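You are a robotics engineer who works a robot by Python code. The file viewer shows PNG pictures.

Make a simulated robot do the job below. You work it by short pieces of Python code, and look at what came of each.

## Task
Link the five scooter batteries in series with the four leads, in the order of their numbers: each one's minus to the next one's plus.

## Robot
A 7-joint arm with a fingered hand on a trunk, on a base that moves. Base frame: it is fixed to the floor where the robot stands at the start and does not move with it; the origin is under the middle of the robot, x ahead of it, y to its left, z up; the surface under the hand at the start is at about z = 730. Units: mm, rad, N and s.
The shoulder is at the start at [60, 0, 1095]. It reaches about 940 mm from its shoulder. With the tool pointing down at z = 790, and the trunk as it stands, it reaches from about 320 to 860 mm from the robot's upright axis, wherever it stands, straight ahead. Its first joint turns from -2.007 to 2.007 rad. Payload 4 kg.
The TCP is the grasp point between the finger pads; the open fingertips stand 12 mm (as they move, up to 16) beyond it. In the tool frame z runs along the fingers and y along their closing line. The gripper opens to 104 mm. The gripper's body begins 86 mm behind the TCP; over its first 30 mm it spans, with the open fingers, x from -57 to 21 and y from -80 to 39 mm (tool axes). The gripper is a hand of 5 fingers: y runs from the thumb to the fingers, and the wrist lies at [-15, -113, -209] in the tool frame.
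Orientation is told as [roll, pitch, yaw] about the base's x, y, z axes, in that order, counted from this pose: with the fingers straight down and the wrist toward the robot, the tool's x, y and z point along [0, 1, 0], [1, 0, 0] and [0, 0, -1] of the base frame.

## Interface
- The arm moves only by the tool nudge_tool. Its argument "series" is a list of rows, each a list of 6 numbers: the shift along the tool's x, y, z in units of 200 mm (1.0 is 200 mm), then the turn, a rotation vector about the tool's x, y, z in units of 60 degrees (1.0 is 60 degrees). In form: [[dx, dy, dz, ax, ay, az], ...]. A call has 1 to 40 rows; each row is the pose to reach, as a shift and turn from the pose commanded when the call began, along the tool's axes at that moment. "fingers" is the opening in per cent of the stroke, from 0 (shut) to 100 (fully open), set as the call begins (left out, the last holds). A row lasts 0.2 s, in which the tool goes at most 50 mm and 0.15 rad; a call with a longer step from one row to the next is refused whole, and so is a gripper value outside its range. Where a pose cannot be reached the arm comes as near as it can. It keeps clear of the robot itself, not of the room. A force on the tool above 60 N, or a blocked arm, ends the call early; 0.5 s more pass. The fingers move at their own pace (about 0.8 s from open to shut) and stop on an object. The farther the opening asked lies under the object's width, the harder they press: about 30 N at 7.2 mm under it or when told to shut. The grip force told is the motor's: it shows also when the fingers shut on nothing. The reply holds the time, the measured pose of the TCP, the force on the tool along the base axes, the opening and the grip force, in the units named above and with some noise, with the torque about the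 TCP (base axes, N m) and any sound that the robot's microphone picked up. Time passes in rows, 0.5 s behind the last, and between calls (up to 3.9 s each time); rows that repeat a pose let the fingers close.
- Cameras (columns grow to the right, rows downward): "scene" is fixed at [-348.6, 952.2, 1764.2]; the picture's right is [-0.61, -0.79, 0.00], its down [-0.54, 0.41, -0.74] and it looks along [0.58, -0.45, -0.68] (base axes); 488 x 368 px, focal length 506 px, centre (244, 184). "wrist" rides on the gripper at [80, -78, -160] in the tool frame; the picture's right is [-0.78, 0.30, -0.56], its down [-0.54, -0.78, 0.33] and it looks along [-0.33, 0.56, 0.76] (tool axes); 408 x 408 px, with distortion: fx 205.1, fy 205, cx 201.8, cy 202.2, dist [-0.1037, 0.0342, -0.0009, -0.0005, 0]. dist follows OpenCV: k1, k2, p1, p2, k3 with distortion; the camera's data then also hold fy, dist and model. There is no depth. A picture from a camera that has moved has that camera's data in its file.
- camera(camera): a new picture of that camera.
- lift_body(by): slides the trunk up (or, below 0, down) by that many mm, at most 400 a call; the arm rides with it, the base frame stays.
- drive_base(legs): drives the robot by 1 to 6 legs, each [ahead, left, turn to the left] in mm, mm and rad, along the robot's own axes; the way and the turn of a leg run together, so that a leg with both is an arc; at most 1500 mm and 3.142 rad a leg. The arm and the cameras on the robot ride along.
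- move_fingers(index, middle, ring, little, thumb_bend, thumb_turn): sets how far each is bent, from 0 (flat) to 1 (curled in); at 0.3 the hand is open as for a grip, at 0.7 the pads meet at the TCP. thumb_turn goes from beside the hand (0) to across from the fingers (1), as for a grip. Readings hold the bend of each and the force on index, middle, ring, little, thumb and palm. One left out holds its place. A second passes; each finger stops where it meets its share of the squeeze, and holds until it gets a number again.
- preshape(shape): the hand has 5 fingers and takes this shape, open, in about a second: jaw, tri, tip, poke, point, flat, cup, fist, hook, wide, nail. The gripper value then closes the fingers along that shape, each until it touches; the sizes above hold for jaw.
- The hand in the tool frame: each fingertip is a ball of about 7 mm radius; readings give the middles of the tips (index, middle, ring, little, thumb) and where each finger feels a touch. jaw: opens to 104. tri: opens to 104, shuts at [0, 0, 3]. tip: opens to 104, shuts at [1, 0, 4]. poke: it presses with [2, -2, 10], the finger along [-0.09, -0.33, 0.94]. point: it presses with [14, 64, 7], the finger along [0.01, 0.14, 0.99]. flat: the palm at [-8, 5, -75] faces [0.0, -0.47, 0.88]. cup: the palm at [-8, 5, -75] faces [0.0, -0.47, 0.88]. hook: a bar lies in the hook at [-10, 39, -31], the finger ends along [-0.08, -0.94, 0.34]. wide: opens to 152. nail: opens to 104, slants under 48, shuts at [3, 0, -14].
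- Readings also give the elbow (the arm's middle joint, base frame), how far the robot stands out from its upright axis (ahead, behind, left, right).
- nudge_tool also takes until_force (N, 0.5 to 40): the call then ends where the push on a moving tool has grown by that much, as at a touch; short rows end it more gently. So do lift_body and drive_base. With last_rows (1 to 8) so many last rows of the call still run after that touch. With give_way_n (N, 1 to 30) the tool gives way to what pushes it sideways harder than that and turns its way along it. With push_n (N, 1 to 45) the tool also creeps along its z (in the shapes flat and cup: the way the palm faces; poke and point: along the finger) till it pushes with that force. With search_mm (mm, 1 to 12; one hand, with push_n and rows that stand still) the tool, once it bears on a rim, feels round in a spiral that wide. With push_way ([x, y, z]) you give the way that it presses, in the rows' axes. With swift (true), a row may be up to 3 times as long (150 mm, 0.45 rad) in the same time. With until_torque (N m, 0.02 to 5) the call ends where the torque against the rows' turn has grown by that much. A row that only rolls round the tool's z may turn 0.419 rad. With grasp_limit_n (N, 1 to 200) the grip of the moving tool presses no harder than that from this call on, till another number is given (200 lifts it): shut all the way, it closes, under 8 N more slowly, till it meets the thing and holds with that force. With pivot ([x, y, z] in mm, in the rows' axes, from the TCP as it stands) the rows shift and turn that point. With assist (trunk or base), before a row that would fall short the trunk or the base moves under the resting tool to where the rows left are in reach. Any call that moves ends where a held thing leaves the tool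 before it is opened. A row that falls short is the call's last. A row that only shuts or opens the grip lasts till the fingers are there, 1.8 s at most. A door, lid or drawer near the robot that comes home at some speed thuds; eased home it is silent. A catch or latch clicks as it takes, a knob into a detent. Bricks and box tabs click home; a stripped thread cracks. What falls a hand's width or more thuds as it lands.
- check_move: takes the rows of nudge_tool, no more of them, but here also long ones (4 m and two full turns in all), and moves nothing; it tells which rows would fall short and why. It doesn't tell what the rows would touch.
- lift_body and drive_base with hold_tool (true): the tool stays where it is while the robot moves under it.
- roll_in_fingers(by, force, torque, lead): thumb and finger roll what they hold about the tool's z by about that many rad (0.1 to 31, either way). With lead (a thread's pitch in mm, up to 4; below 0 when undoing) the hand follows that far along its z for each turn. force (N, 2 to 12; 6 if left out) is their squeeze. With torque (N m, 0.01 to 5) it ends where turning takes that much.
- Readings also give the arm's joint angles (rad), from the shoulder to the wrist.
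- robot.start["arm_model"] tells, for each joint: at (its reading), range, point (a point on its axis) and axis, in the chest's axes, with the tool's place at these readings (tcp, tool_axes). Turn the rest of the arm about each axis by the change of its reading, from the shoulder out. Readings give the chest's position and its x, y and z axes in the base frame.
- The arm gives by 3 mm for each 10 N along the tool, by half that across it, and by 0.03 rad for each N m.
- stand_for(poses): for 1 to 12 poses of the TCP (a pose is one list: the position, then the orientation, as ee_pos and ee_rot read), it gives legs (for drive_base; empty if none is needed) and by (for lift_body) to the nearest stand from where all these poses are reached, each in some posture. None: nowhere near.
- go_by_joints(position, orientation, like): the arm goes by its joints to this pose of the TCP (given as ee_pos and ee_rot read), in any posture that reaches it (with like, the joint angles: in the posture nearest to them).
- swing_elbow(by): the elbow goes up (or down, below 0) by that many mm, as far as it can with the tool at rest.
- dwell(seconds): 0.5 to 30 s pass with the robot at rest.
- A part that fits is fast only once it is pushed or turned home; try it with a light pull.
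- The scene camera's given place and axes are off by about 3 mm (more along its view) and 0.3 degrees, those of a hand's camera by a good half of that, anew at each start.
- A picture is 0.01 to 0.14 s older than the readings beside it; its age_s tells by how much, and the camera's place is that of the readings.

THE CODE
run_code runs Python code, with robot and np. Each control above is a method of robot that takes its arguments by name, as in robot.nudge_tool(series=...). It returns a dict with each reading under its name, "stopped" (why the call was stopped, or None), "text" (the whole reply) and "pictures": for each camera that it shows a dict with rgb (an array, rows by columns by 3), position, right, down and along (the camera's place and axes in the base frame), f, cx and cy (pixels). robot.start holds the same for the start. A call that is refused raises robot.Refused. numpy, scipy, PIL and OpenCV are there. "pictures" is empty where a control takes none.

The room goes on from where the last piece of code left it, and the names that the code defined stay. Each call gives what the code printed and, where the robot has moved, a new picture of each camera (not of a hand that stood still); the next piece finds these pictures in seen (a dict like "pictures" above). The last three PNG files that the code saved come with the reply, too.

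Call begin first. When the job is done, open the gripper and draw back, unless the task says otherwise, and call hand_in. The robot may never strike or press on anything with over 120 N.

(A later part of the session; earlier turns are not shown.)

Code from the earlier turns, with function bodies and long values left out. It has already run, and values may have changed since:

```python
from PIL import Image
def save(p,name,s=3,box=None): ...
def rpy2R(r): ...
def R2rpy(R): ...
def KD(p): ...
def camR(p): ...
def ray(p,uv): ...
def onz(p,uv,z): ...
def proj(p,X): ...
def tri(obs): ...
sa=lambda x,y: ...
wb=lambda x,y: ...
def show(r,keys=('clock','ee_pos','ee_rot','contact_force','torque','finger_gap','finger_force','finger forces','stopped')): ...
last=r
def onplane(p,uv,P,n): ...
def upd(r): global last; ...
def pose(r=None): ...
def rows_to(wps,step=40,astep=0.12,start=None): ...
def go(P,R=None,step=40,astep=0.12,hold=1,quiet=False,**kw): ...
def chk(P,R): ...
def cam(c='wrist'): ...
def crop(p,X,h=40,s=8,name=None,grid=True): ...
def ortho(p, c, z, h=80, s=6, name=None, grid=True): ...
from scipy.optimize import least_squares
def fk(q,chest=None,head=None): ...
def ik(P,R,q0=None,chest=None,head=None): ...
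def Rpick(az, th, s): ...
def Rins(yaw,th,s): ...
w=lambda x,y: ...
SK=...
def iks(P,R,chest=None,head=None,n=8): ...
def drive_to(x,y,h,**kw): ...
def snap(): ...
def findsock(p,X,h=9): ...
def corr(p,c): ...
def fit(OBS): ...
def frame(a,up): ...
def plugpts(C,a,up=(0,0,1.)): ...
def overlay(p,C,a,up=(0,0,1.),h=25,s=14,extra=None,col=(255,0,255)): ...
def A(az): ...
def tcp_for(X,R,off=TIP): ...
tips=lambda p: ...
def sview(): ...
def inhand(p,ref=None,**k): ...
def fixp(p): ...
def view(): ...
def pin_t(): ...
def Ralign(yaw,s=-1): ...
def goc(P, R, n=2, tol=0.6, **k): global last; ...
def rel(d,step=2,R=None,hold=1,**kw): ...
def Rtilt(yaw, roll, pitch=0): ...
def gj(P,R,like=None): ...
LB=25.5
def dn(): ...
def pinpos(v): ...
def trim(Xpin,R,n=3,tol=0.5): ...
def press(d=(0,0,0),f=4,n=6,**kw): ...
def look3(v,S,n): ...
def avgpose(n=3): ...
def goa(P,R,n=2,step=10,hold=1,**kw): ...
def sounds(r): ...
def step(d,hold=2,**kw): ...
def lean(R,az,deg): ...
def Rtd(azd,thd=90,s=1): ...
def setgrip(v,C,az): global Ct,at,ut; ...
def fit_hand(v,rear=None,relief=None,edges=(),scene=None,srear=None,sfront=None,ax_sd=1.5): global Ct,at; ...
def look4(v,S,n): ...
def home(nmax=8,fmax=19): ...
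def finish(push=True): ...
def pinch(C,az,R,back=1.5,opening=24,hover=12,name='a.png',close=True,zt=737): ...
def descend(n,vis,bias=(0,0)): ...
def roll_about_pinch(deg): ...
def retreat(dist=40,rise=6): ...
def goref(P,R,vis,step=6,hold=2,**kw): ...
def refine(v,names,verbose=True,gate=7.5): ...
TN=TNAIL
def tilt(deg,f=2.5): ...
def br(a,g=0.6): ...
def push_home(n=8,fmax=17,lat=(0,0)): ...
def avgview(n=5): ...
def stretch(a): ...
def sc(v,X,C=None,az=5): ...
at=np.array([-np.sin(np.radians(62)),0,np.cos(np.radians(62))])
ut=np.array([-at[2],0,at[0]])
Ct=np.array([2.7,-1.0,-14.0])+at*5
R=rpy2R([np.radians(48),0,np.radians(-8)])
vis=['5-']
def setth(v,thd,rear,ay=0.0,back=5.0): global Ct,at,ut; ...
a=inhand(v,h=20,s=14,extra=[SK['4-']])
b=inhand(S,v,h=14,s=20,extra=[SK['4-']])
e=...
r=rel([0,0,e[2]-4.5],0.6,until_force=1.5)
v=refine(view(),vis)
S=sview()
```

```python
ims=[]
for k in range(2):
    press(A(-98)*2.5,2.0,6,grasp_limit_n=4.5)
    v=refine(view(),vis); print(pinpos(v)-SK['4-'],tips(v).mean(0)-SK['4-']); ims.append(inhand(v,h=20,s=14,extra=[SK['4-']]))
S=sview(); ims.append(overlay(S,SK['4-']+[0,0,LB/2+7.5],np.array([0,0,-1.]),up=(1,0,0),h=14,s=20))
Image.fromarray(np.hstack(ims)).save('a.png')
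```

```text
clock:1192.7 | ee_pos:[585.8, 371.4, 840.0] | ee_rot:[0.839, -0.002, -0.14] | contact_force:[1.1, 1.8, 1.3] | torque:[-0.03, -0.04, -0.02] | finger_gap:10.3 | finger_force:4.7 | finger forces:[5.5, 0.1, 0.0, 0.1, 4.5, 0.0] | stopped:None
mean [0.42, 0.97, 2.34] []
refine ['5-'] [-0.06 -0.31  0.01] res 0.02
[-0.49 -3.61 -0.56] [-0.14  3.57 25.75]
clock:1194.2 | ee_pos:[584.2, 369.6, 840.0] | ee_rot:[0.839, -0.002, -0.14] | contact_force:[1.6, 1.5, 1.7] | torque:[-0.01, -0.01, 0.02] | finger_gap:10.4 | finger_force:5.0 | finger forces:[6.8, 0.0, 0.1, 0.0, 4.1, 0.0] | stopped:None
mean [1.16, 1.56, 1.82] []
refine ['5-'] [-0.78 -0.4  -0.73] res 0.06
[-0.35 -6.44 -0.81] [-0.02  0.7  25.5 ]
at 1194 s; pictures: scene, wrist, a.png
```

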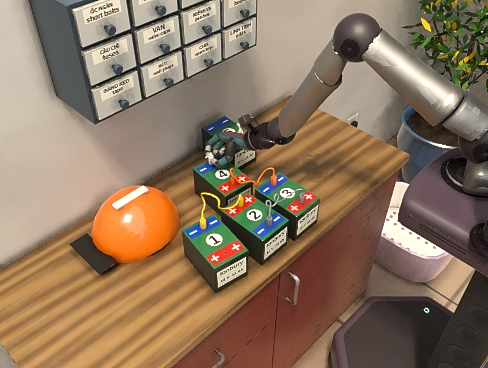

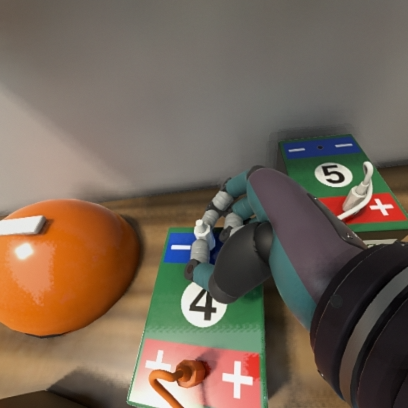

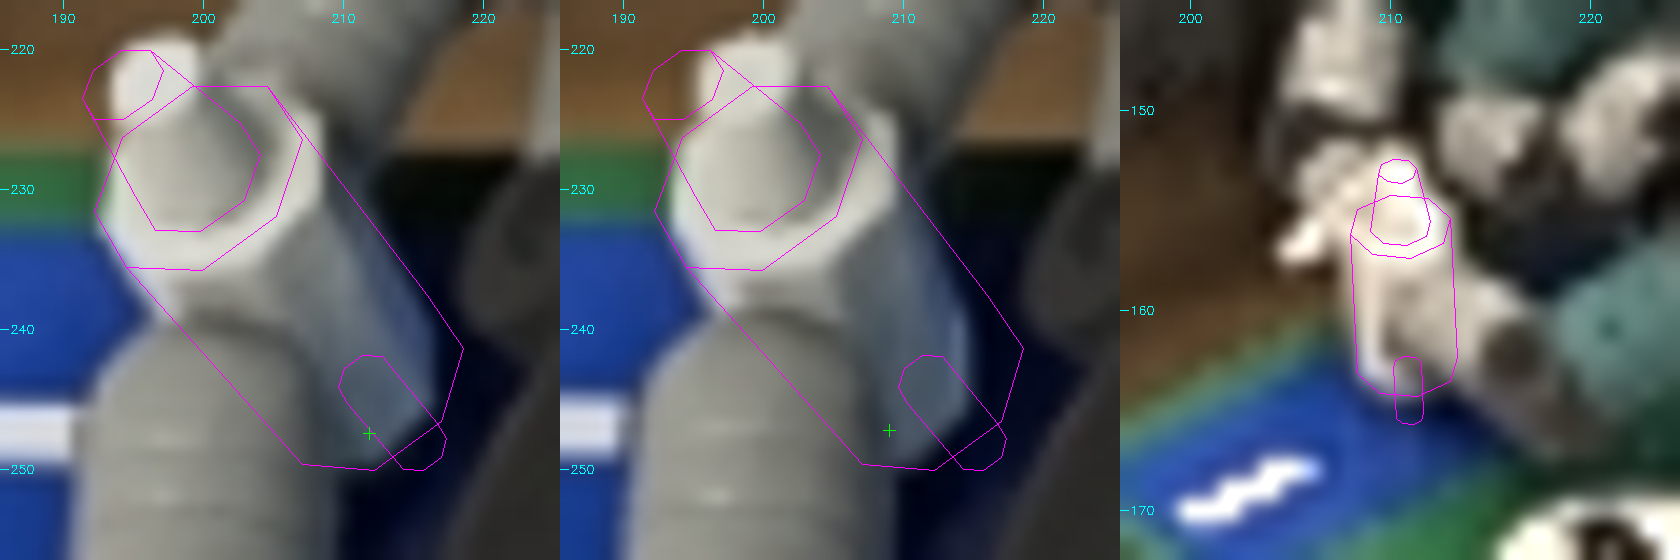

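```python
press([0.8,-0.3,0],3.5,6)
tilt(-9,f=3.5); print(last['mean force'] if 'mean force' in last else None)
v=refine(view(),vis); S=sview(); print(tips(v)-SK['4-'],tips(v).mean(0)-SK['4-'])
ims=[overlay(v,SK['4-']+[0,0,LB/2+7],np.array([0,0,-1.]),up=(1,0,0),h=20,s=14,extra=tips(v)),overlay(S,SK['4-']+[0,0,LB/2+7],np.array([0,0,-1.]),up=(1,0,0),h=14,s=20)]
Image.fromarray(np.hstack(ims)).save('a.png')
```

```text
clock:1195.6 | ee_pos:[584.6, 369.6, 839.6] | ee_rot:[0.839, -0.002, -0.14] | contact_force:[1.5, 0.9, 1.8] | torque:[0.0, -0.01, 0.02] | finger_gap:10.4 | finger_force:4.7 | finger forces:[6.0, 0.0, 0.0, 0.0, 4.5, 0.0] | stopped:None
mean [1.07, 1.26, 2.83] []
clock:1197.2 | ee_pos:[586.2, 366.3, 837.1] | ee_rot:[0.681, -0.002, -0.138] | contact_force:[0.0, 1.9, 2.6] | torque:[0.0, 0.02, -0.01] | finger_gap:10.8 | finger_force:4.2 | finger forces:[5.9, 0.1, 0.0, 0.0, 5.6, 0.0] | stopped:None
[0.78, 1.13, 3.31]
refine ['5-'] [-0.68  0.02 -0.69] res 0.05
[[ 14.49  -0.9   23.89]
 [-11.07   1.95  24.77]] [ 1.71  0.53 24.33]
at 1197 s; pictures: scene, wrist, a.png
```

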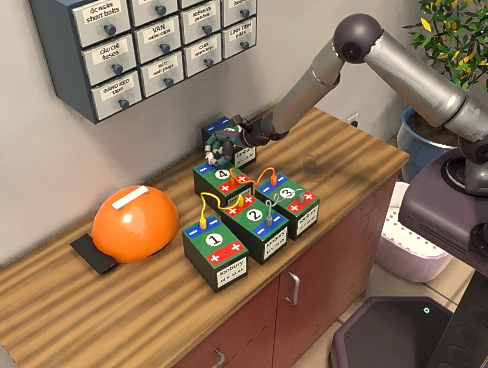

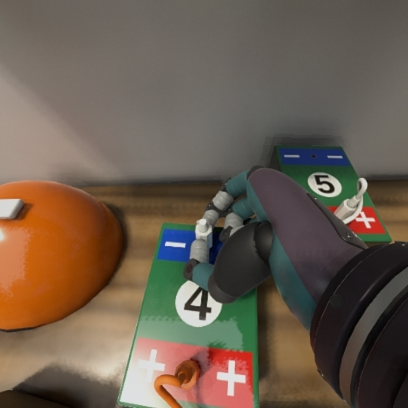

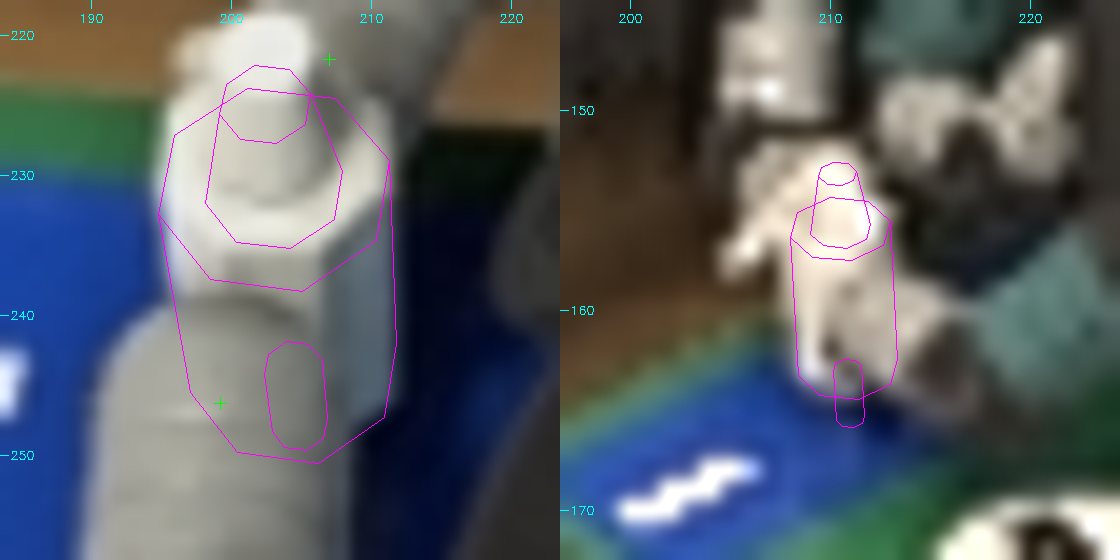

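```python
r=step([-0.3,0.2,-0.6],hold=4,fingers=0,grasp_limit_n=11); print(r['finger forces'],r['fingertips'][0],r['fingertips'][4])
r=step([0,0,-1.2],hold=3); print(r['finger forces'])
r=step([0,0,-1.0],hold=4,fingers=0,grasp_limit_n=17); print(r['finger forces'],r['fingertips'][0],r['fingertips'][4])
r=push_home(2)
v=refine(view(),vis); S=sview(); print(tips(v)-SK['4-'],tips(v).mean(0)-SK['4-'])
ims=[overlay(v,SK['4-']+[0,0,LB/2+5],np.array([0,0,-1.]),up=(1,0,0),h=20,s=14,extra=tips(v)),overlay(S,SK['4-']+[0,0,LB/2+5],np.array([0,0,-1.]),up=(1,0,0),h=14,s=20)]
Image.fromarray(np.hstack(ims)).save('a.png')
```

```text
[585.9, 366.1, 837.1] [-0.56, 1.04, 3.52] 10.7 9.3 [] None
[10.7, 0.0, 0.0, 0.0, 11.2, 0.0] [3.6, 12.0, -12.6] [4.0, -13.0, -14.7]
[585.8, 366.4, 837.0] [0.15, 0.54, 4.83] 10.9 9.3 [] None
[11.4, 0.0, 0.0, 0.1, 11.0, 0.1]
[583.9, 366.7, 835.7] [-4.75, 0.91, 4.56] 16.7 8.3 [] None
[13.7, 0.0, 0.0, 0.0, 19.1, 0.0] [9.4, 10.1, -14.1] [4.0, -13.0, -14.7]
[583.9, 365.3, 833.4] [-4.46, 1.18, 6.64] 16.5 8.3 [] None
    [14.4, 0.0, 0.0, 0.0, 18.9, 0.0]
[584.1, 365.0, 833.0] [-5.47, 1.34, 7.96] 16.9 8.3 [] None
    [14.1, 0.0, 0.0, 0.0, 19.7, 0.0]
refine ['5-'] [-0.5   1.08 -0.89] res 0.06
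[[ 11.34   2.95  23.67]
 [-12.17   1.63  20.74]] [-0.41  2.29 22.2 ]
at 1202 s; pictures: scene, wrist, a.png
```

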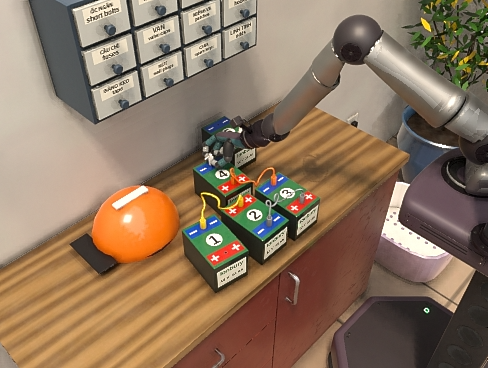

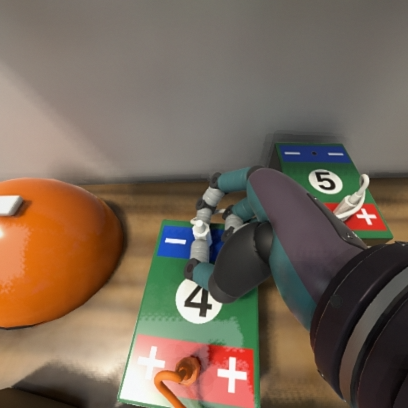

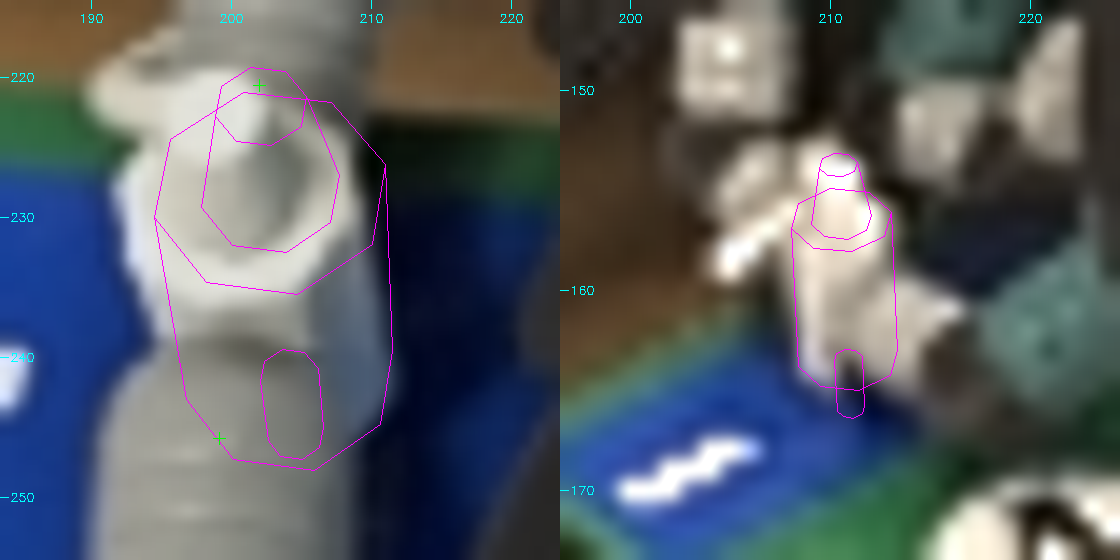

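```python
r=step([-0.8,-0.8,0.6],hold=4,fingers=0,grasp_limit_n=9); print(r['finger forces'],r['fingertips'][0],r['fingertips'][4])
r=step([0,0,0],hold=3); print(r['finger forces'],r['fingertips'][0],r['fingertips'][4])
v=refine(view(),vis); S=sview(); print(tips(v)-SK['4-'],tips(v).mean(0)-SK['4-'])
ims=[overlay(v,SK['4-']+[0,0,LB/2+5],np.array([0,0,-1.]),up=(1,0,0),h=20,s=14,extra=tips(v)),overlay(S,SK['4-']+[0,0,LB/2+5],np.array([0,0,-1.]),up=(1,0,0),h=14,s=20)]
Image.fromarray(np.hstack(ims)).save('a.png')
```

```text
[585.5, 364.7, 834.5] [2.24, 2.96, 6.51] 8.9 9.4 [] None
[12.4, 0.0, 0.0, 0.0, 10.5, 0.1] [3.2, 12.1, -13.8] [4.0, -13.0, -14.7]
[585.5, 364.7, 834.5] [2.47, 2.73, 6.14] 9.0 9.4 [] None
[12.5, 0.0, 0.1, 0.0, 10.5, 0.0] [3.2, 12.1, -13.8] [4.0, -13.0, -14.7]
refine ['5-'] [-0.83 -0.7  -0.6 ] res 0.06
[[ 13.52  -1.45  20.93]
 [-11.34   2.08  21.99]] [ 1.09  0.31 21.46]
at 1204 s; pictures: scene, wrist, a.png
```

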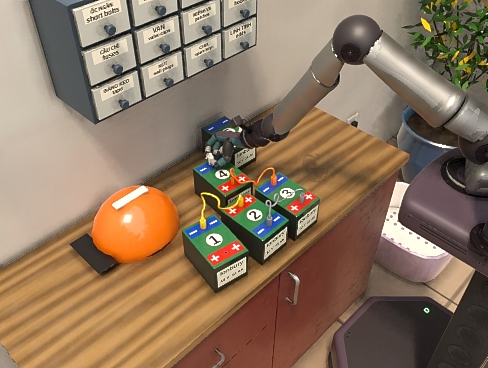

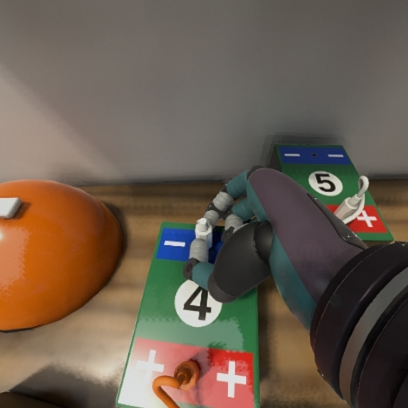

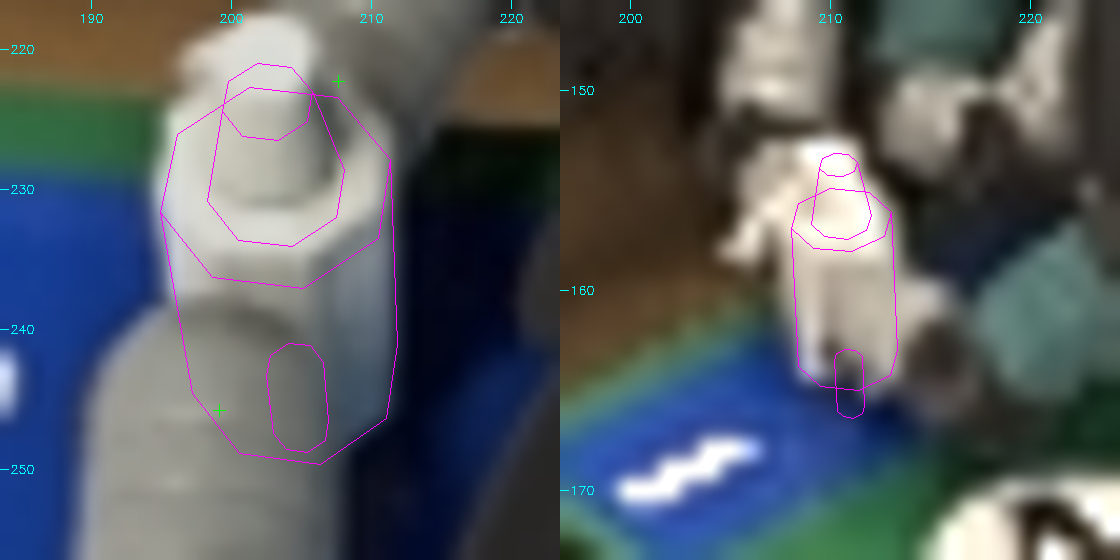

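```python
r=step([0.5,0.9,-0.8],hold=3,fingers=0,grasp_limit_n=13); print(r['finger forces'],r['fingertips'][0],r['fingertips'][4])
for i in range(7):
    f=np.array(last['mean force'][:2]); lat=np.clip((f-[1.0,0.3])*0.15,-0.3,0.3)
    r=step([lat[0],lat[1],-1.4]); print('   ',r['finger forces'],r['fingertips'][0])
    if sounds(r) or r['mean force'][2]>16 or r['stopped'] or max(r['finger forces'][1:4])>2 or r['fingertips'][0][0]>7.5: break
v=refine(view(),vis); S=sview(); print(tips(v)-SK['4-'],tips(v).mean(0)-SK['4-'])
ims=[overlay(v,SK['4-']+[0,0,LB/2],np.array([0,0,-1.]),up=(1,0,0),h=20,s=14,extra=tips(v)),overlay(S,SK['4-']+[0,0,LB/2],np.array([0,0,-1.]),up=(1,0,0),h=14,s=20)]
Image.fromarray(np.hstack(ims)).save('a.png')
```

```text
[585.6, 364.8, 834.5] [1.59, 2.2, 6.22] 12.8 9.3 [] None
[14.9, 0.0, 0.1, 0.1, 13.4, 0.0] [2.5, 11.6, -13.7] [4.0, -13.0, -14.7]
[585.7, 365.1, 834.3] [0.77, 1.11, 9.11] 13.3 9.5 [] None
    [15.1, 0.0, 0.1, 0.0, 14.6, 0.0] [2.7, 12.6, -13.6]
[587.2, 366.4, 833.7] [0.47, 0.74, 10.75] 13.0 9.9 [] None
    [15.1, 0.0, 0.0, 0.1, 15.1, 0.1] [2.7, 12.6, -13.6]
[587.1, 366.7, 833.9] [-0.31, 0.91, 13.64] 13.1 10.5 [] None
    [15.2, 0.0, 0.0, 0.0, 15.8, 0.1] [2.7, 12.6, -13.6]
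[587.1, 366.9, 833.7] [0.4, -0.21, 13.87] 13.1 10.6 [] None
    [16.2, 0.1, 0.1, 0.0, 15.7, 0.1] [2.7, 12.6, -13.6]
[588.3, 366.2, 831.8] [0.76, 1.05, 15.82] 12.5 11.0 [] None
    [16.5, 0.0, 0.0, 0.0, 16.4, 0.1] [2.7, 12.6, -13.6]
[588.3, 366.3, 831.4] [1.61, 1.14, 16.77] 13.1 11.1 [] None
    [17.5, 0.0, 0.0, 0.0, 16.2, 0.0] [2.7, 12.6, -13.6]
refine ['5-'] [0.13 0.14 0.09] res 0.01
[[16.18 -1.18 16.43]
 [-9.26  3.45 19.33]] [ 3.46  1.13 17.88]
at 1209 s; pictures: scene, wrist, a.png
```

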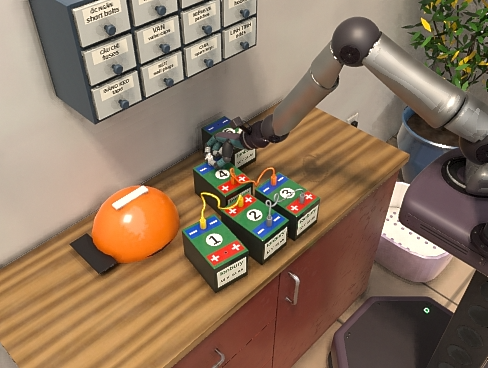

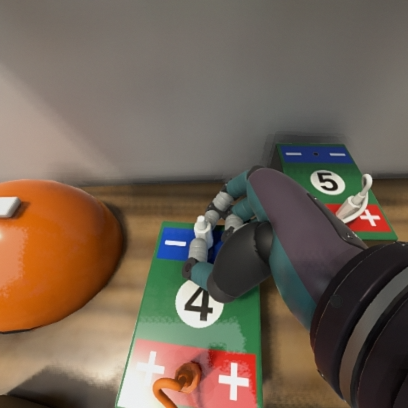

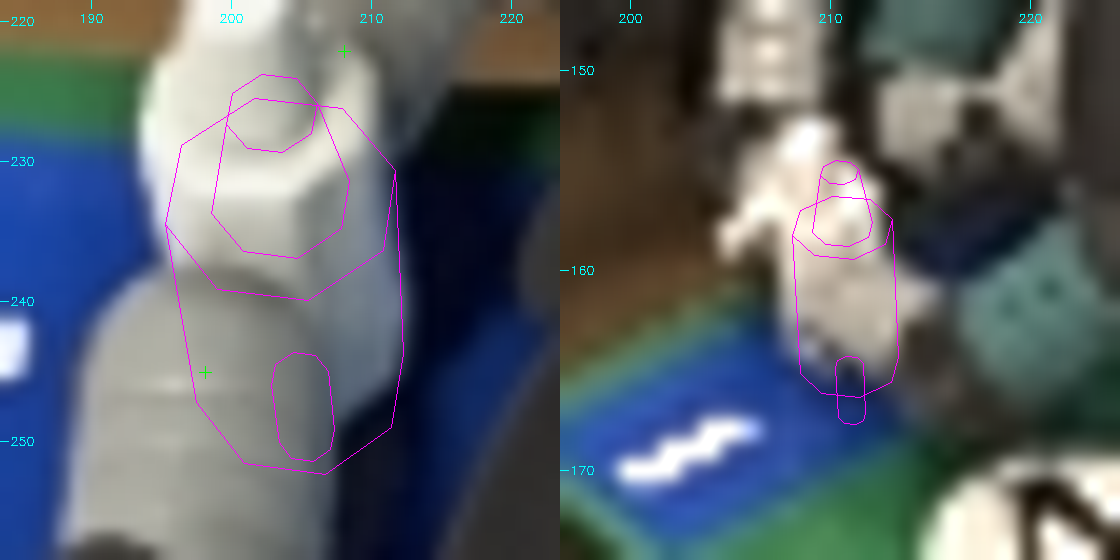

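```python
r=step([-1.5,-0.5,2.2],hold=3); r=step([-1.5,-0.5,1.5],hold=3); print(r['finger forces'])
v=refine(view(),vis); print(tips(v).mean(0)-SK['4-'])
ims=[overlay(v,SK['4-']+[0,0,LB/2+5],np.array([0,0,-1.]),up=(1,0,0),h=20,s=14,extra=tips(v))]
S=sview(); ims.append(overlay(S,SK['4-']+[0,0,LB/2+5],np.array([0,0,-1.]),up=(1,0,0),h=14,s=20))
Image.fromarray(np.hstack(ims)).save('a.png')
```

```text
[588.1, 366.2, 831.5] [3.72, 1.56, 14.37] 12.8 10.9 [] None
[586.9, 365.9, 831.4] [6.03, 2.98, 10.44] 12.8 9.3 [] None
[17.7, 0.0, 0.0, 0.0, 12.6, 0.0]
refine ['5-'] [-0.57  0.18 -0.67] res 0.05
[ 2.54  0.91 18.87]
at 1211 s; pictures: scene, wrist, a.png
```

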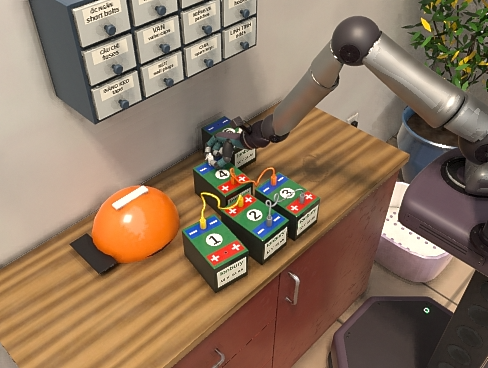

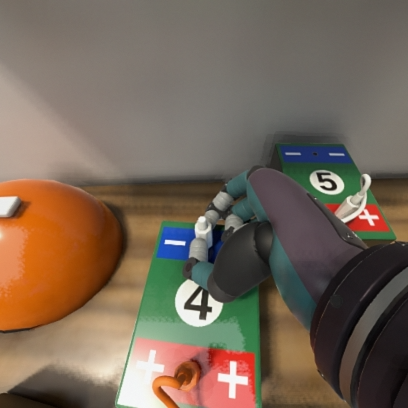

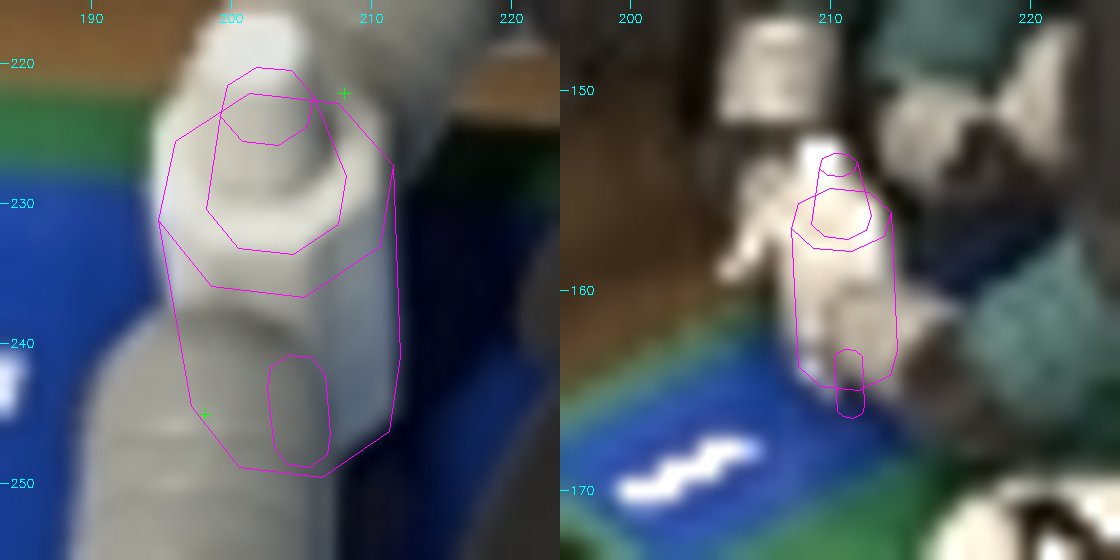

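```python
r=step([1.8,1.0,2.5],hold=3); print(r['finger forces'])
r=upd(robot.nudge_tool(series=[[0]*6]*4,fingers=19));show(r);print(sounds(r))
v=refine(avgview(3),vis); print(tips(v)-SK['4-'])
ims=[overlay(v,SK['4-']+[0,0,LB/2+5],np.array([0,0,-1.]),up=(1,0,0),h=20,s=14,extra=tips(v))]
S=sview(); ims.append(overlay(S,SK['4-']+[0,0,LB/2+5],np.array([0,0,-1.]),up=(1,0,0),h=14,s=20))
Image.fromarray(np.hstack(ims)).save('a.png')
```

```text
[587.1, 366.0, 831.4] [2.3, 1.6, 8.56] 12.7 9.3 [] None
[15.8, 0.0, 0.0, 0.0, 14.1, 0.0]
clock:1214.4 | ee_pos:[586.2, 365.9, 833.8] | ee_rot:[0.682, -0.007, -0.141] | contact_force:[-1.7, 0.4, 1.8] | torque:[0.0, -0.05, 0.0] | finger_gap:20.7 | finger_force:0.0 | finger forces:[0.1, 0.0, 0.1, 0.1, 0.0, 0.0] | stopped:None
[]
refine ['5-'] [ 0.08  0.46 -0.08] res 0.03
[[ 21.08  -3.17  18.06]
 [-14.89   0.31  18.33]]
at 1214 s; pictures: scene, wrist, a.png
```

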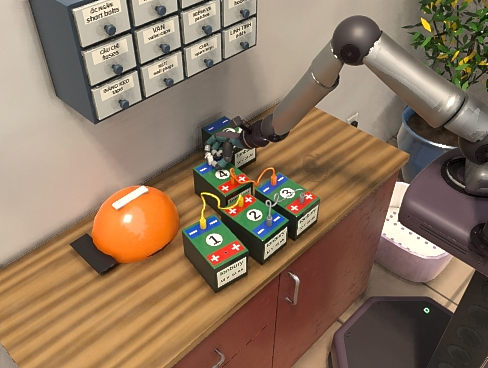

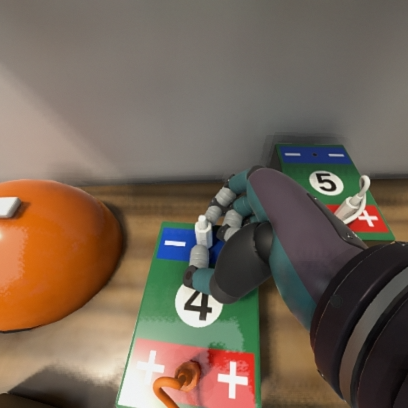

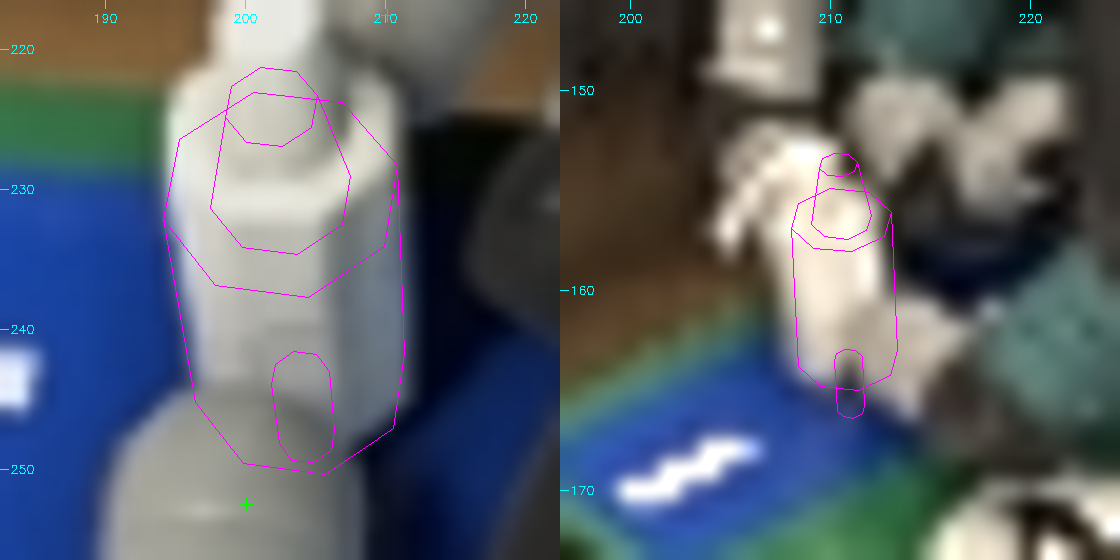

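```python
R=rpy2R([0.64,-0.06,np.radians(-8)]); Gt=np.array([3.2,-0.7,-14.3])
goref(tcp_for(SK['4-']+[2.0,0,22.5],R,Gt),R,vis,step=2,hold=3)
v=refine(view(),vis); print(tips(v)-SK['4-'])
r=upd(robot.nudge_tool(series=[[0]*6]*7,fingers=0,grasp_limit_n=12));show(r);print(r['fingertips'],r['mean force'])
v=refine(view(),vis); e=tips(v).mean(0)-SK['4-']; print(tips(v)-SK['4-'],e)
ims=[overlay(v,SK['4-']+[0,0,LB/2+5],np.array([0,0,-1.]),up=(1,0,0),h=20,s=14,extra=tips(v))]
S=sview(); ims.append(overlay(S,SK['4-']+[0,0,LB/2+5],np.array([0,0,-1.]),up=(1,0,0),h=14,s=20))
Image.fromarray(np.hstack(ims)).save('a.png')
```

```text
refine ['5-'] [ 0.07  0.41 -0.07] res 0.02
clock:1215.6 | ee_pos:[584.0, 367.0, 833.9] | ee_rot:[0.636, -0.054, -0.138] | contact_force:[-0.1, 0.4, 2.6] | torque:[0.0, -0.06, 0.01] | finger_gap:19.6 | finger_force:0.1 | finger forces:[0.8, 0.0, 0.1, 0.0, 0.0, 0.0] | stopped:None
refine ['5-'] [-0.58 -0.69 -0.36] res 0.04
[[ 15.31  -1.89  17.41]
 [-19.68   1.17  17.77]]
clock:1218.1 | ee_pos:[584.1, 366.7, 833.9] | ee_rot:[0.637, -0.052, -0.139] | contact_force:[1.1, -2.1, 2.0] | torque:[0.0, 0.01, -0.05] | finger_gap:12.5 | finger_force:12.2 | finger forces:[10.8, 0.1, 0.0, 0.0, 9.2, 0.0] | stopped:None
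[[4.4, 13.4, -13.6], [-7.6, -1.9, -58.8], [-24.4, -5.4, -65.2], [-37.3, -5.9, -69.8], [2.7, -11.6, -15.9]] [0.57, -0.77, 1.43]
refine ['5-'] [-0.56 -0.44 -0.43] res 0.04
[[ 12.12   0.08  19.65]
 [-13.02   0.83  19.16]] [-0.45  0.46 19.41]
at 1218 s; pictures: scene, wrist, a.png
```

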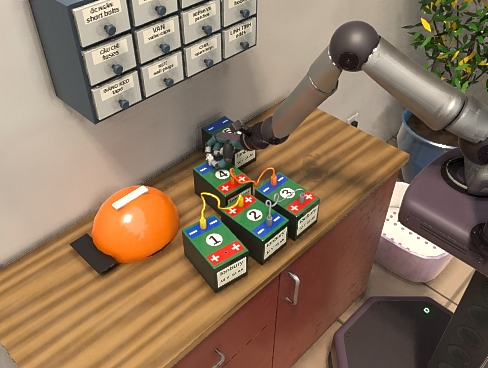

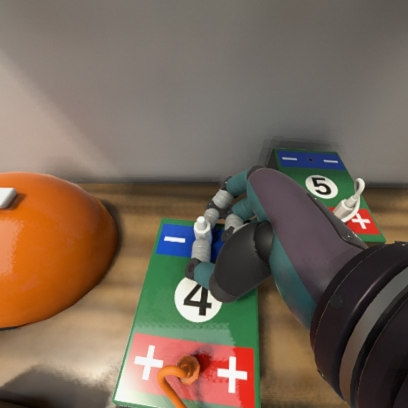

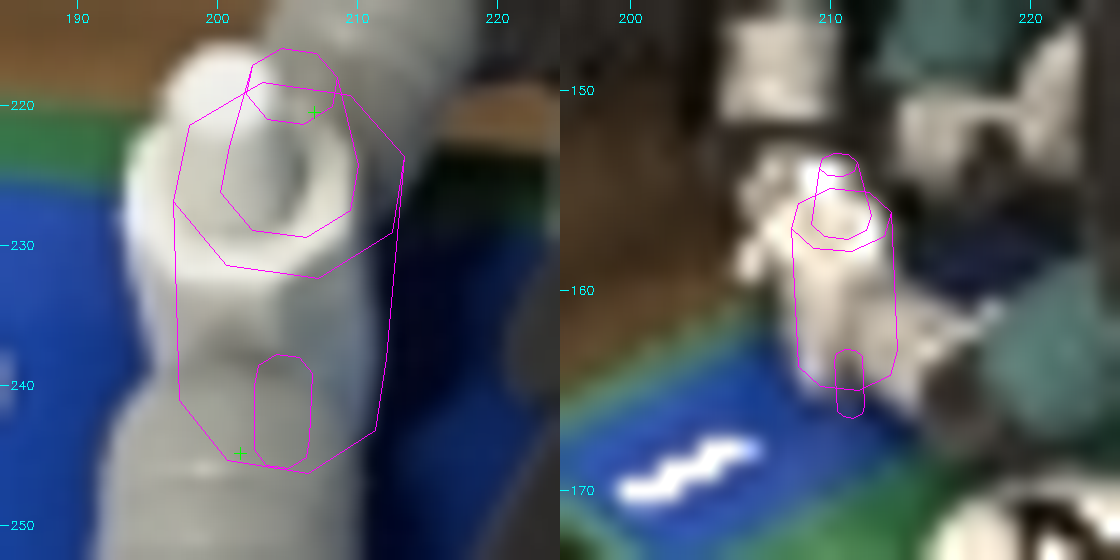

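```python
r=step([0.3,-1.8,-0.5],hold=3); print(r['finger forces'])
r=step([0,-0.4,-1.4],hold=3); print(r['finger forces'])
r=step([0,0,-1.4],hold=3,fingers=0,grasp_limit_n=15); print(r['finger forces'],r['fingertips'][0])
v=refine(view(),vis); e=tips(v).mean(0)-SK['4-']; print(tips(v)-SK['4-'],e)
ims=[overlay(v,SK['4-']+[0,0,LB/2+4],np.array([0,0,-1.]),up=(1,0,0),h=20,s=14,extra=tips(v))]
S=sview(); ims.append(overlay(S,SK['4-']+[0,0,LB/2+4],np.array([0,0,-1.]),up=(1,0,0),h=14,s=20))
Image.fromarray(np.hstack(ims)).save('a.png')
```

```text
[584.1, 366.5, 833.9] [0.88, 0.18, 2.67] 12.3 12.4 [] None
[10.5, 0.0, 0.0, 0.0, 9.7, 0.0]
[583.7, 365.0, 832.9] [0.43, 1.19, 4.47] 12.1 12.4 [] None
[10.5, 0.0, 0.0, 0.0, 10.4, 0.0]
[584.1, 364.9, 832.9] [0.48, -0.02, 6.72] 15.0 11.8 [] None
[14.0, 0.0, 0.0, 0.0, 12.9, 0.1] [3.9, 13.4, -13.8]
refine ['5-'] [-0.4  -0.15 -0.39] res 0.03
[[ 13.23  -1.43  18.87]
 [-11.85  -0.2   18.45]] [ 0.69 -0.82 18.66]
at 1221 s; pictures: scene, wrist, a.png
```

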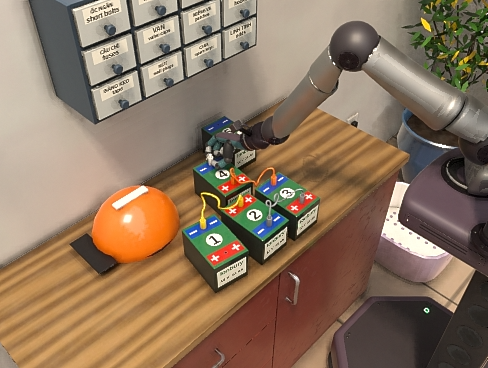

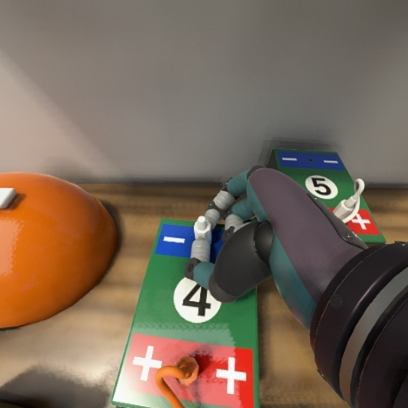

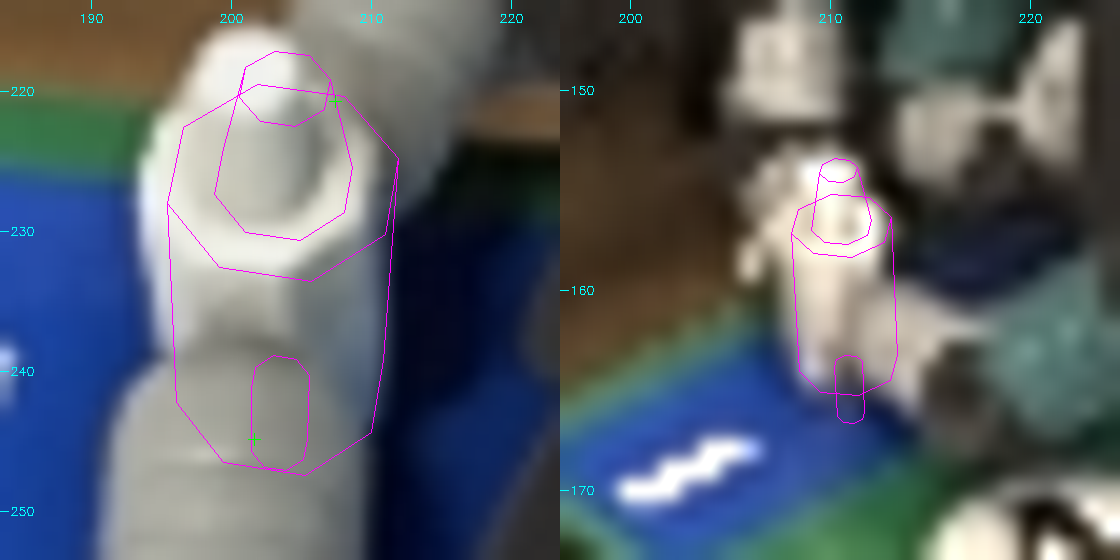

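```python
for i in range(9):
    r=step([-0.05,-0.15,-1.4]); print('   ',r['finger forces'],r['fingertips'][0])
    if sounds(r) or r['mean force'][2]>18.5 or r['stopped'] or max(r['finger forces'][1:4])>2 or r['fingertips'][0][0]>7.5: break
v=refine(view(),vis); S=sview(); print(tips(v)-SK['4-'],tips(v).mean(0)-SK['4-'])
ims=[overlay(v,SK['4-']+[0,0,LB/2],np.array([0,0,-1.]),up=(1,0,0),h=20,s=14,extra=tips(v)),overlay(S,SK['4-']+[0,0,LB/2],np.array([0,0,-1.]),up=(1,0,0),h=14,s=20)]
Image.fromarray(np.hstack(ims)).save('a.png')
```

```text
[584.4, 365.6, 830.1] [-0.47, 0.06, 8.62] 14.8 11.8 [] None
    [14.0, 0.1, 0.0, 0.1, 13.9, 0.0] [3.9, 13.4, -13.8]
[584.4, 365.6, 830.0] [-0.42, -0.13, 10.55] 14.6 11.8 [] None
    [14.4, 0.0, 0.0, 0.0, 14.3, 0.0] [3.9, 13.4, -13.8]
[584.4, 365.0, 829.6] [0.8, 0.44, 10.56] 14.9 12.3 [] None
    [15.4, 0.0, 0.0, 0.0, 13.6, 0.1] [3.9, 13.4, -13.8]
[584.5, 365.0, 829.4] [1.22, 0.79, 12.59] 14.7 12.4 [] None
    [15.7, 0.0, 0.1, 0.0, 14.5, 0.1] [3.9, 13.4, -13.8]
[584.0, 364.6, 826.6] [0.86, -0.07, 11.64] 15.2 12.3 [] None
    [16.2, 0.1, 0.0, 0.0, 14.0, 0.0] [2.6, 13.1, -14.6]
[584.0, 364.5, 826.4] [0.5, 0.72, 10.88] 14.6 12.3 [] None
    [16.2, 0.1, 0.0, 0.0, 14.0, 0.0] [2.6, 13.1, -14.6]
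[584.5, 363.0, 824.8] [0.9, 1.57, 11.42] 15.5 12.3 ['heard: snap'] None
    [15.9, 0.1, 0.0, 0.0, 14.0, 0.0] [2.6, 13.1, -14.6]
refine ['5-'] [-0.21 -0.09 -0.21] res 0.02
[[ 13.56  -4.28  11.45]
 [-12.01   0.93  11.47]] [ 0.78 -1.68 11.46]
at 1226 s; pictures: scene, wrist, a.png
```

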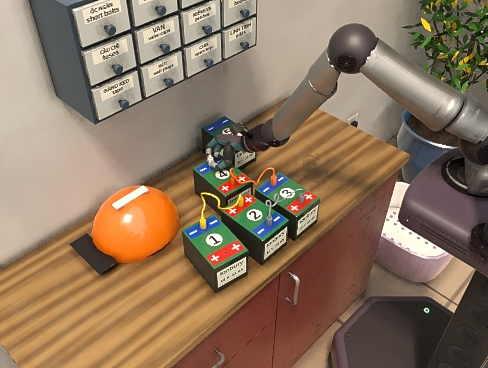

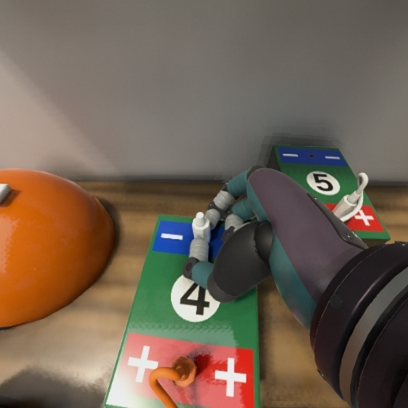

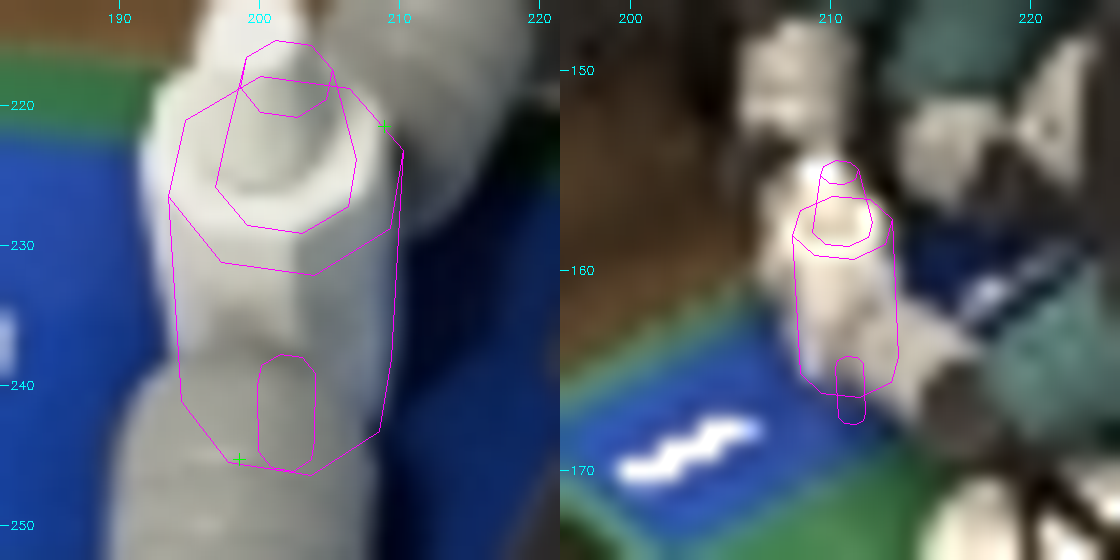

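```python
finish()
rel([0,0,4],2,until_force=3)
rel(A(-105)*18+[0,0,14],3,until_force=3)
v=refine(view(),vis); S=sview()
ims=[overlay(v,SK['4-']+[0,0,LB/2],np.array([0,0,-1.]),up=(1,0,0),h=35,s=8,extra=tips(v)),crop(S,SK['4-']+[0,0,LB/2],20,14)]
Image.fromarray(np.hstack(ims)).save('a.png')
```

```text
[584.7, 363.2, 824.0] [-0.09, 1.15, 12.02] 14.9 12.3 [] None
[584.4, 363.0, 824.5] [1.63, 1.56, 5.2] 14.7 11.4 [] None
[582.6, 364.2, 824.3] [3.22, 1.88, 2.81] 14.7 11.1 [] None
[582.5, 364.1, 824.3] [2.38, 2.57, 2.15] 14.9 11.0 [] None
[582.4, 364.0, 824.6] [2.75, 2.28, 0.91] 15.3 10.7 [] None
[584.2, 364.0, 825.9] [2.04, 1.77, -0.24] 14.9 10.4 [] None
[584.5, 362.2, 826.9] [1.52, 1.9, 0.38] 15.0 10.1 [] None
[584.4, 362.0, 827.4] [1.0, 2.22, 0.22] 14.7 9.4 [] None
[584.3, 363.6, 828.7] [0.55, 0.02, -0.34] 14.9 9.3 [] None
[584.2, 363.6, 829.1] [0.63, 0.42, -0.01] 15.1 9.2 [] None
clock:1236.0 | ee_pos:[583.3, 361.7, 830.3] | ee_rot:[0.637, -0.056, -0.139] | contact_force:[-1.3, 0.1, 2.3] | torque:[0.02, -0.1, -0.02] | finger_gap:34.2 | finger_force:0.1 | finger forces:[0.0, 0.0, 0.0, 0.0, 0.0, 0.0] | stopped:None
[]
clock:1238.0 | ee_pos:[583.4, 362.2, 832.2] | ee_rot:[0.637, -0.052, -0.139] | contact_force:[0.2, 0.4, 0.4] | torque:[0.02, 0.0, 0.03] | finger_gap:33.7 | finger_force:0.1 | finger forces:[0.1, 0.0, 0.0, 0.1, 0.1, 0.0] | stopped:None
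clock:1240.1 | ee_pos:[578.1, 345.4, 844.7] | ee_rot:[0.636, -0.053, -0.139] | contact_force:[0.6, 0.5, -0.3] | torque:[0.0, 0.01, -0.01] | finger_gap:33.7 | finger_force:0.1 | finger forces:[0.0, 0.0, 0.0, 0.0, 0.1, 0.0] | stopped:None
refine ['5-'] [-0.27 -0.6  -0.1 ] res 0.03
at 1240 s; pictures: scene, wrist, a.png
```

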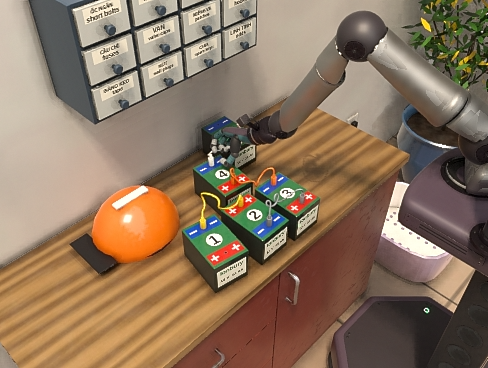

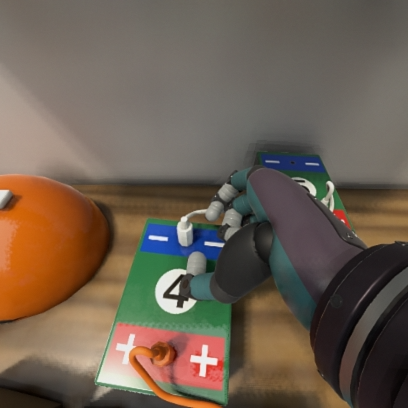

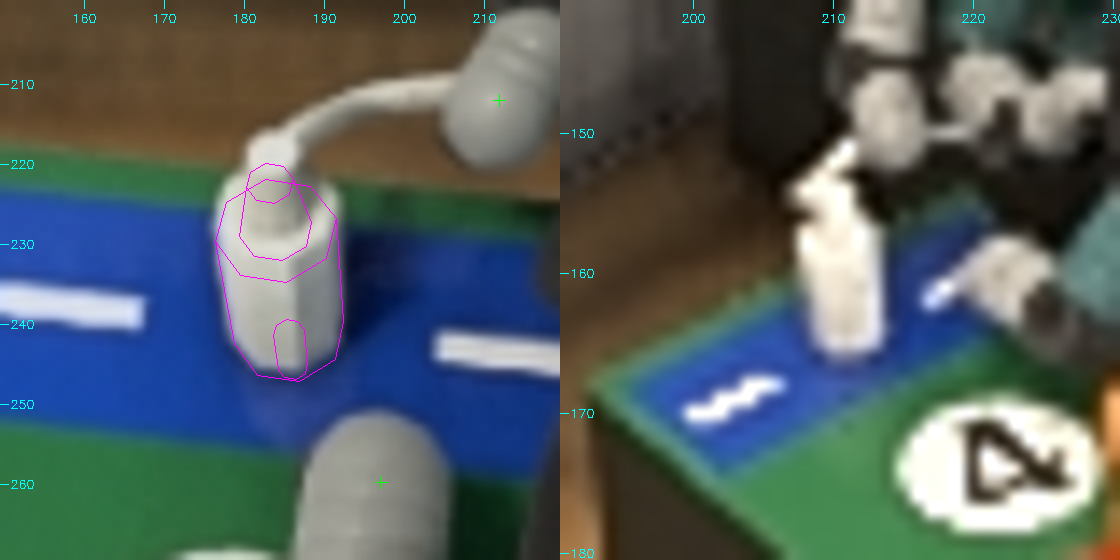

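```python
rel(A(-110)*20+[0,0,60],10,until_force=3)
v1=refine(avgview(3),['5-'])
go(tcp_for([535,200,915],rpy2R([0.2,0,0.6]),TN),rpy2R([0.2,0,0.6]),step=15)
R=Rtd(60,32,-1); P=tcp_for([530,215,890],R,TN); print(R2rpy(R))
wp=[(tcp_for([535,190,915],Rtd(15,70,-1),TN),Rtd(15,70,-1)),(P,R)]
rows=rows_to(wp,15,0.1); c=robot.check_move(series=rows)['text']; print(len(rows),c)
q,e=ik(P,R,last['joint angles']); print(q,e)
```

```text
clock:1243.1 | ee_pos:[572.4, 325.4, 905.8] | ee_rot:[0.636, -0.053, -0.139] | contact_force:[0.3, -0.7, 0.9] | torque:[0.02, -0.01, -0.01] | finger_gap:33.7 | finger_force:0.0 | finger forces:[0.0, 0.1, 0.0, 0.1, 0.0, 0.0] | stopped:None
refine ['5-'] [ 3.12 -1.12  2.74] res 0.14
clock:1245.5 | ee_pos:[535.1, 198.6, 899.3] | ee_rot:[0.202, -0.003, 0.602] | contact_force:[0.7, -0.6, 0.0] | torque:[-0.02, -0.02, 0.01] | finger_gap:33.7 | finger_force:0.1 | finger forces:[0.0, 0.0, 0.1, 0.1, 0.0, 0.0] | stopped:None
[-1.01  0.    2.62]
25 every row is in reach
fingertips at the last pose, as now bent (base frame): [[509.0, 230.0, 890.0], [521.0, 197.0, 916.0], [525.0, 197.0, 934.0], [526.0, 196.0, 948.0], [551.0, 205.0, 890.0]]
[ 0.42  1.14  0.45  1.37 -2.37 -1.15 -0.36] 0.010028880986913766
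at 1246 s; pictures: scene, wrist
```

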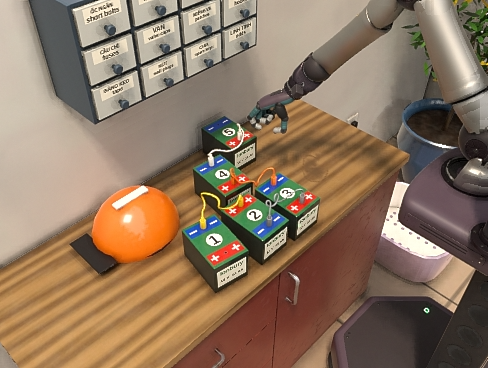

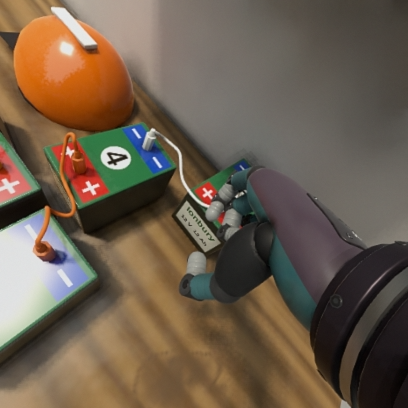

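```python
r=upd(robot.nudge_tool(series=rows+[rows[-1]],until_force=4)); show(r); print(r['joint angles'],r['elbow'])
v=avgview(5); print(v['position'])
def seat(v,names,h=16,s=11):
    return np.vstack([np.hstack([overlay(v,SK[n]+[0,0,LB/2],np.array([0,0,-1.]),up=(1,0,0),h=h,s=s) for n in names]),np.hstack([crop(v,SK[n]+[0,0,LB/2],h,s) for n in names])])
Image.fromarray(seat(v,['3-','4+','4-','2+'])).save('a.png')
```

```text
clock:1251.1 | ee_pos:[536.1, 228.7, 883.8] | ee_rot:[-1.011, -0.002, 2.62] | contact_force:[0.6, -1.3, 0.7] | torque:[0.02, 0.01, 0.02] | finger_gap:33.7 | finger_force:0.1 | finger forces:[0.0, 0.1, 0.0, 0.1, 0.1, 0.0] | stopped:None
[0.41, 1.127, 0.433, 1.386, -2.354, -1.147, -0.374] [322.1, -58.5, 1262.5]
[514.71  31.97 901.89]
at 1251 s; pictures: scene, wrist, a.png
```

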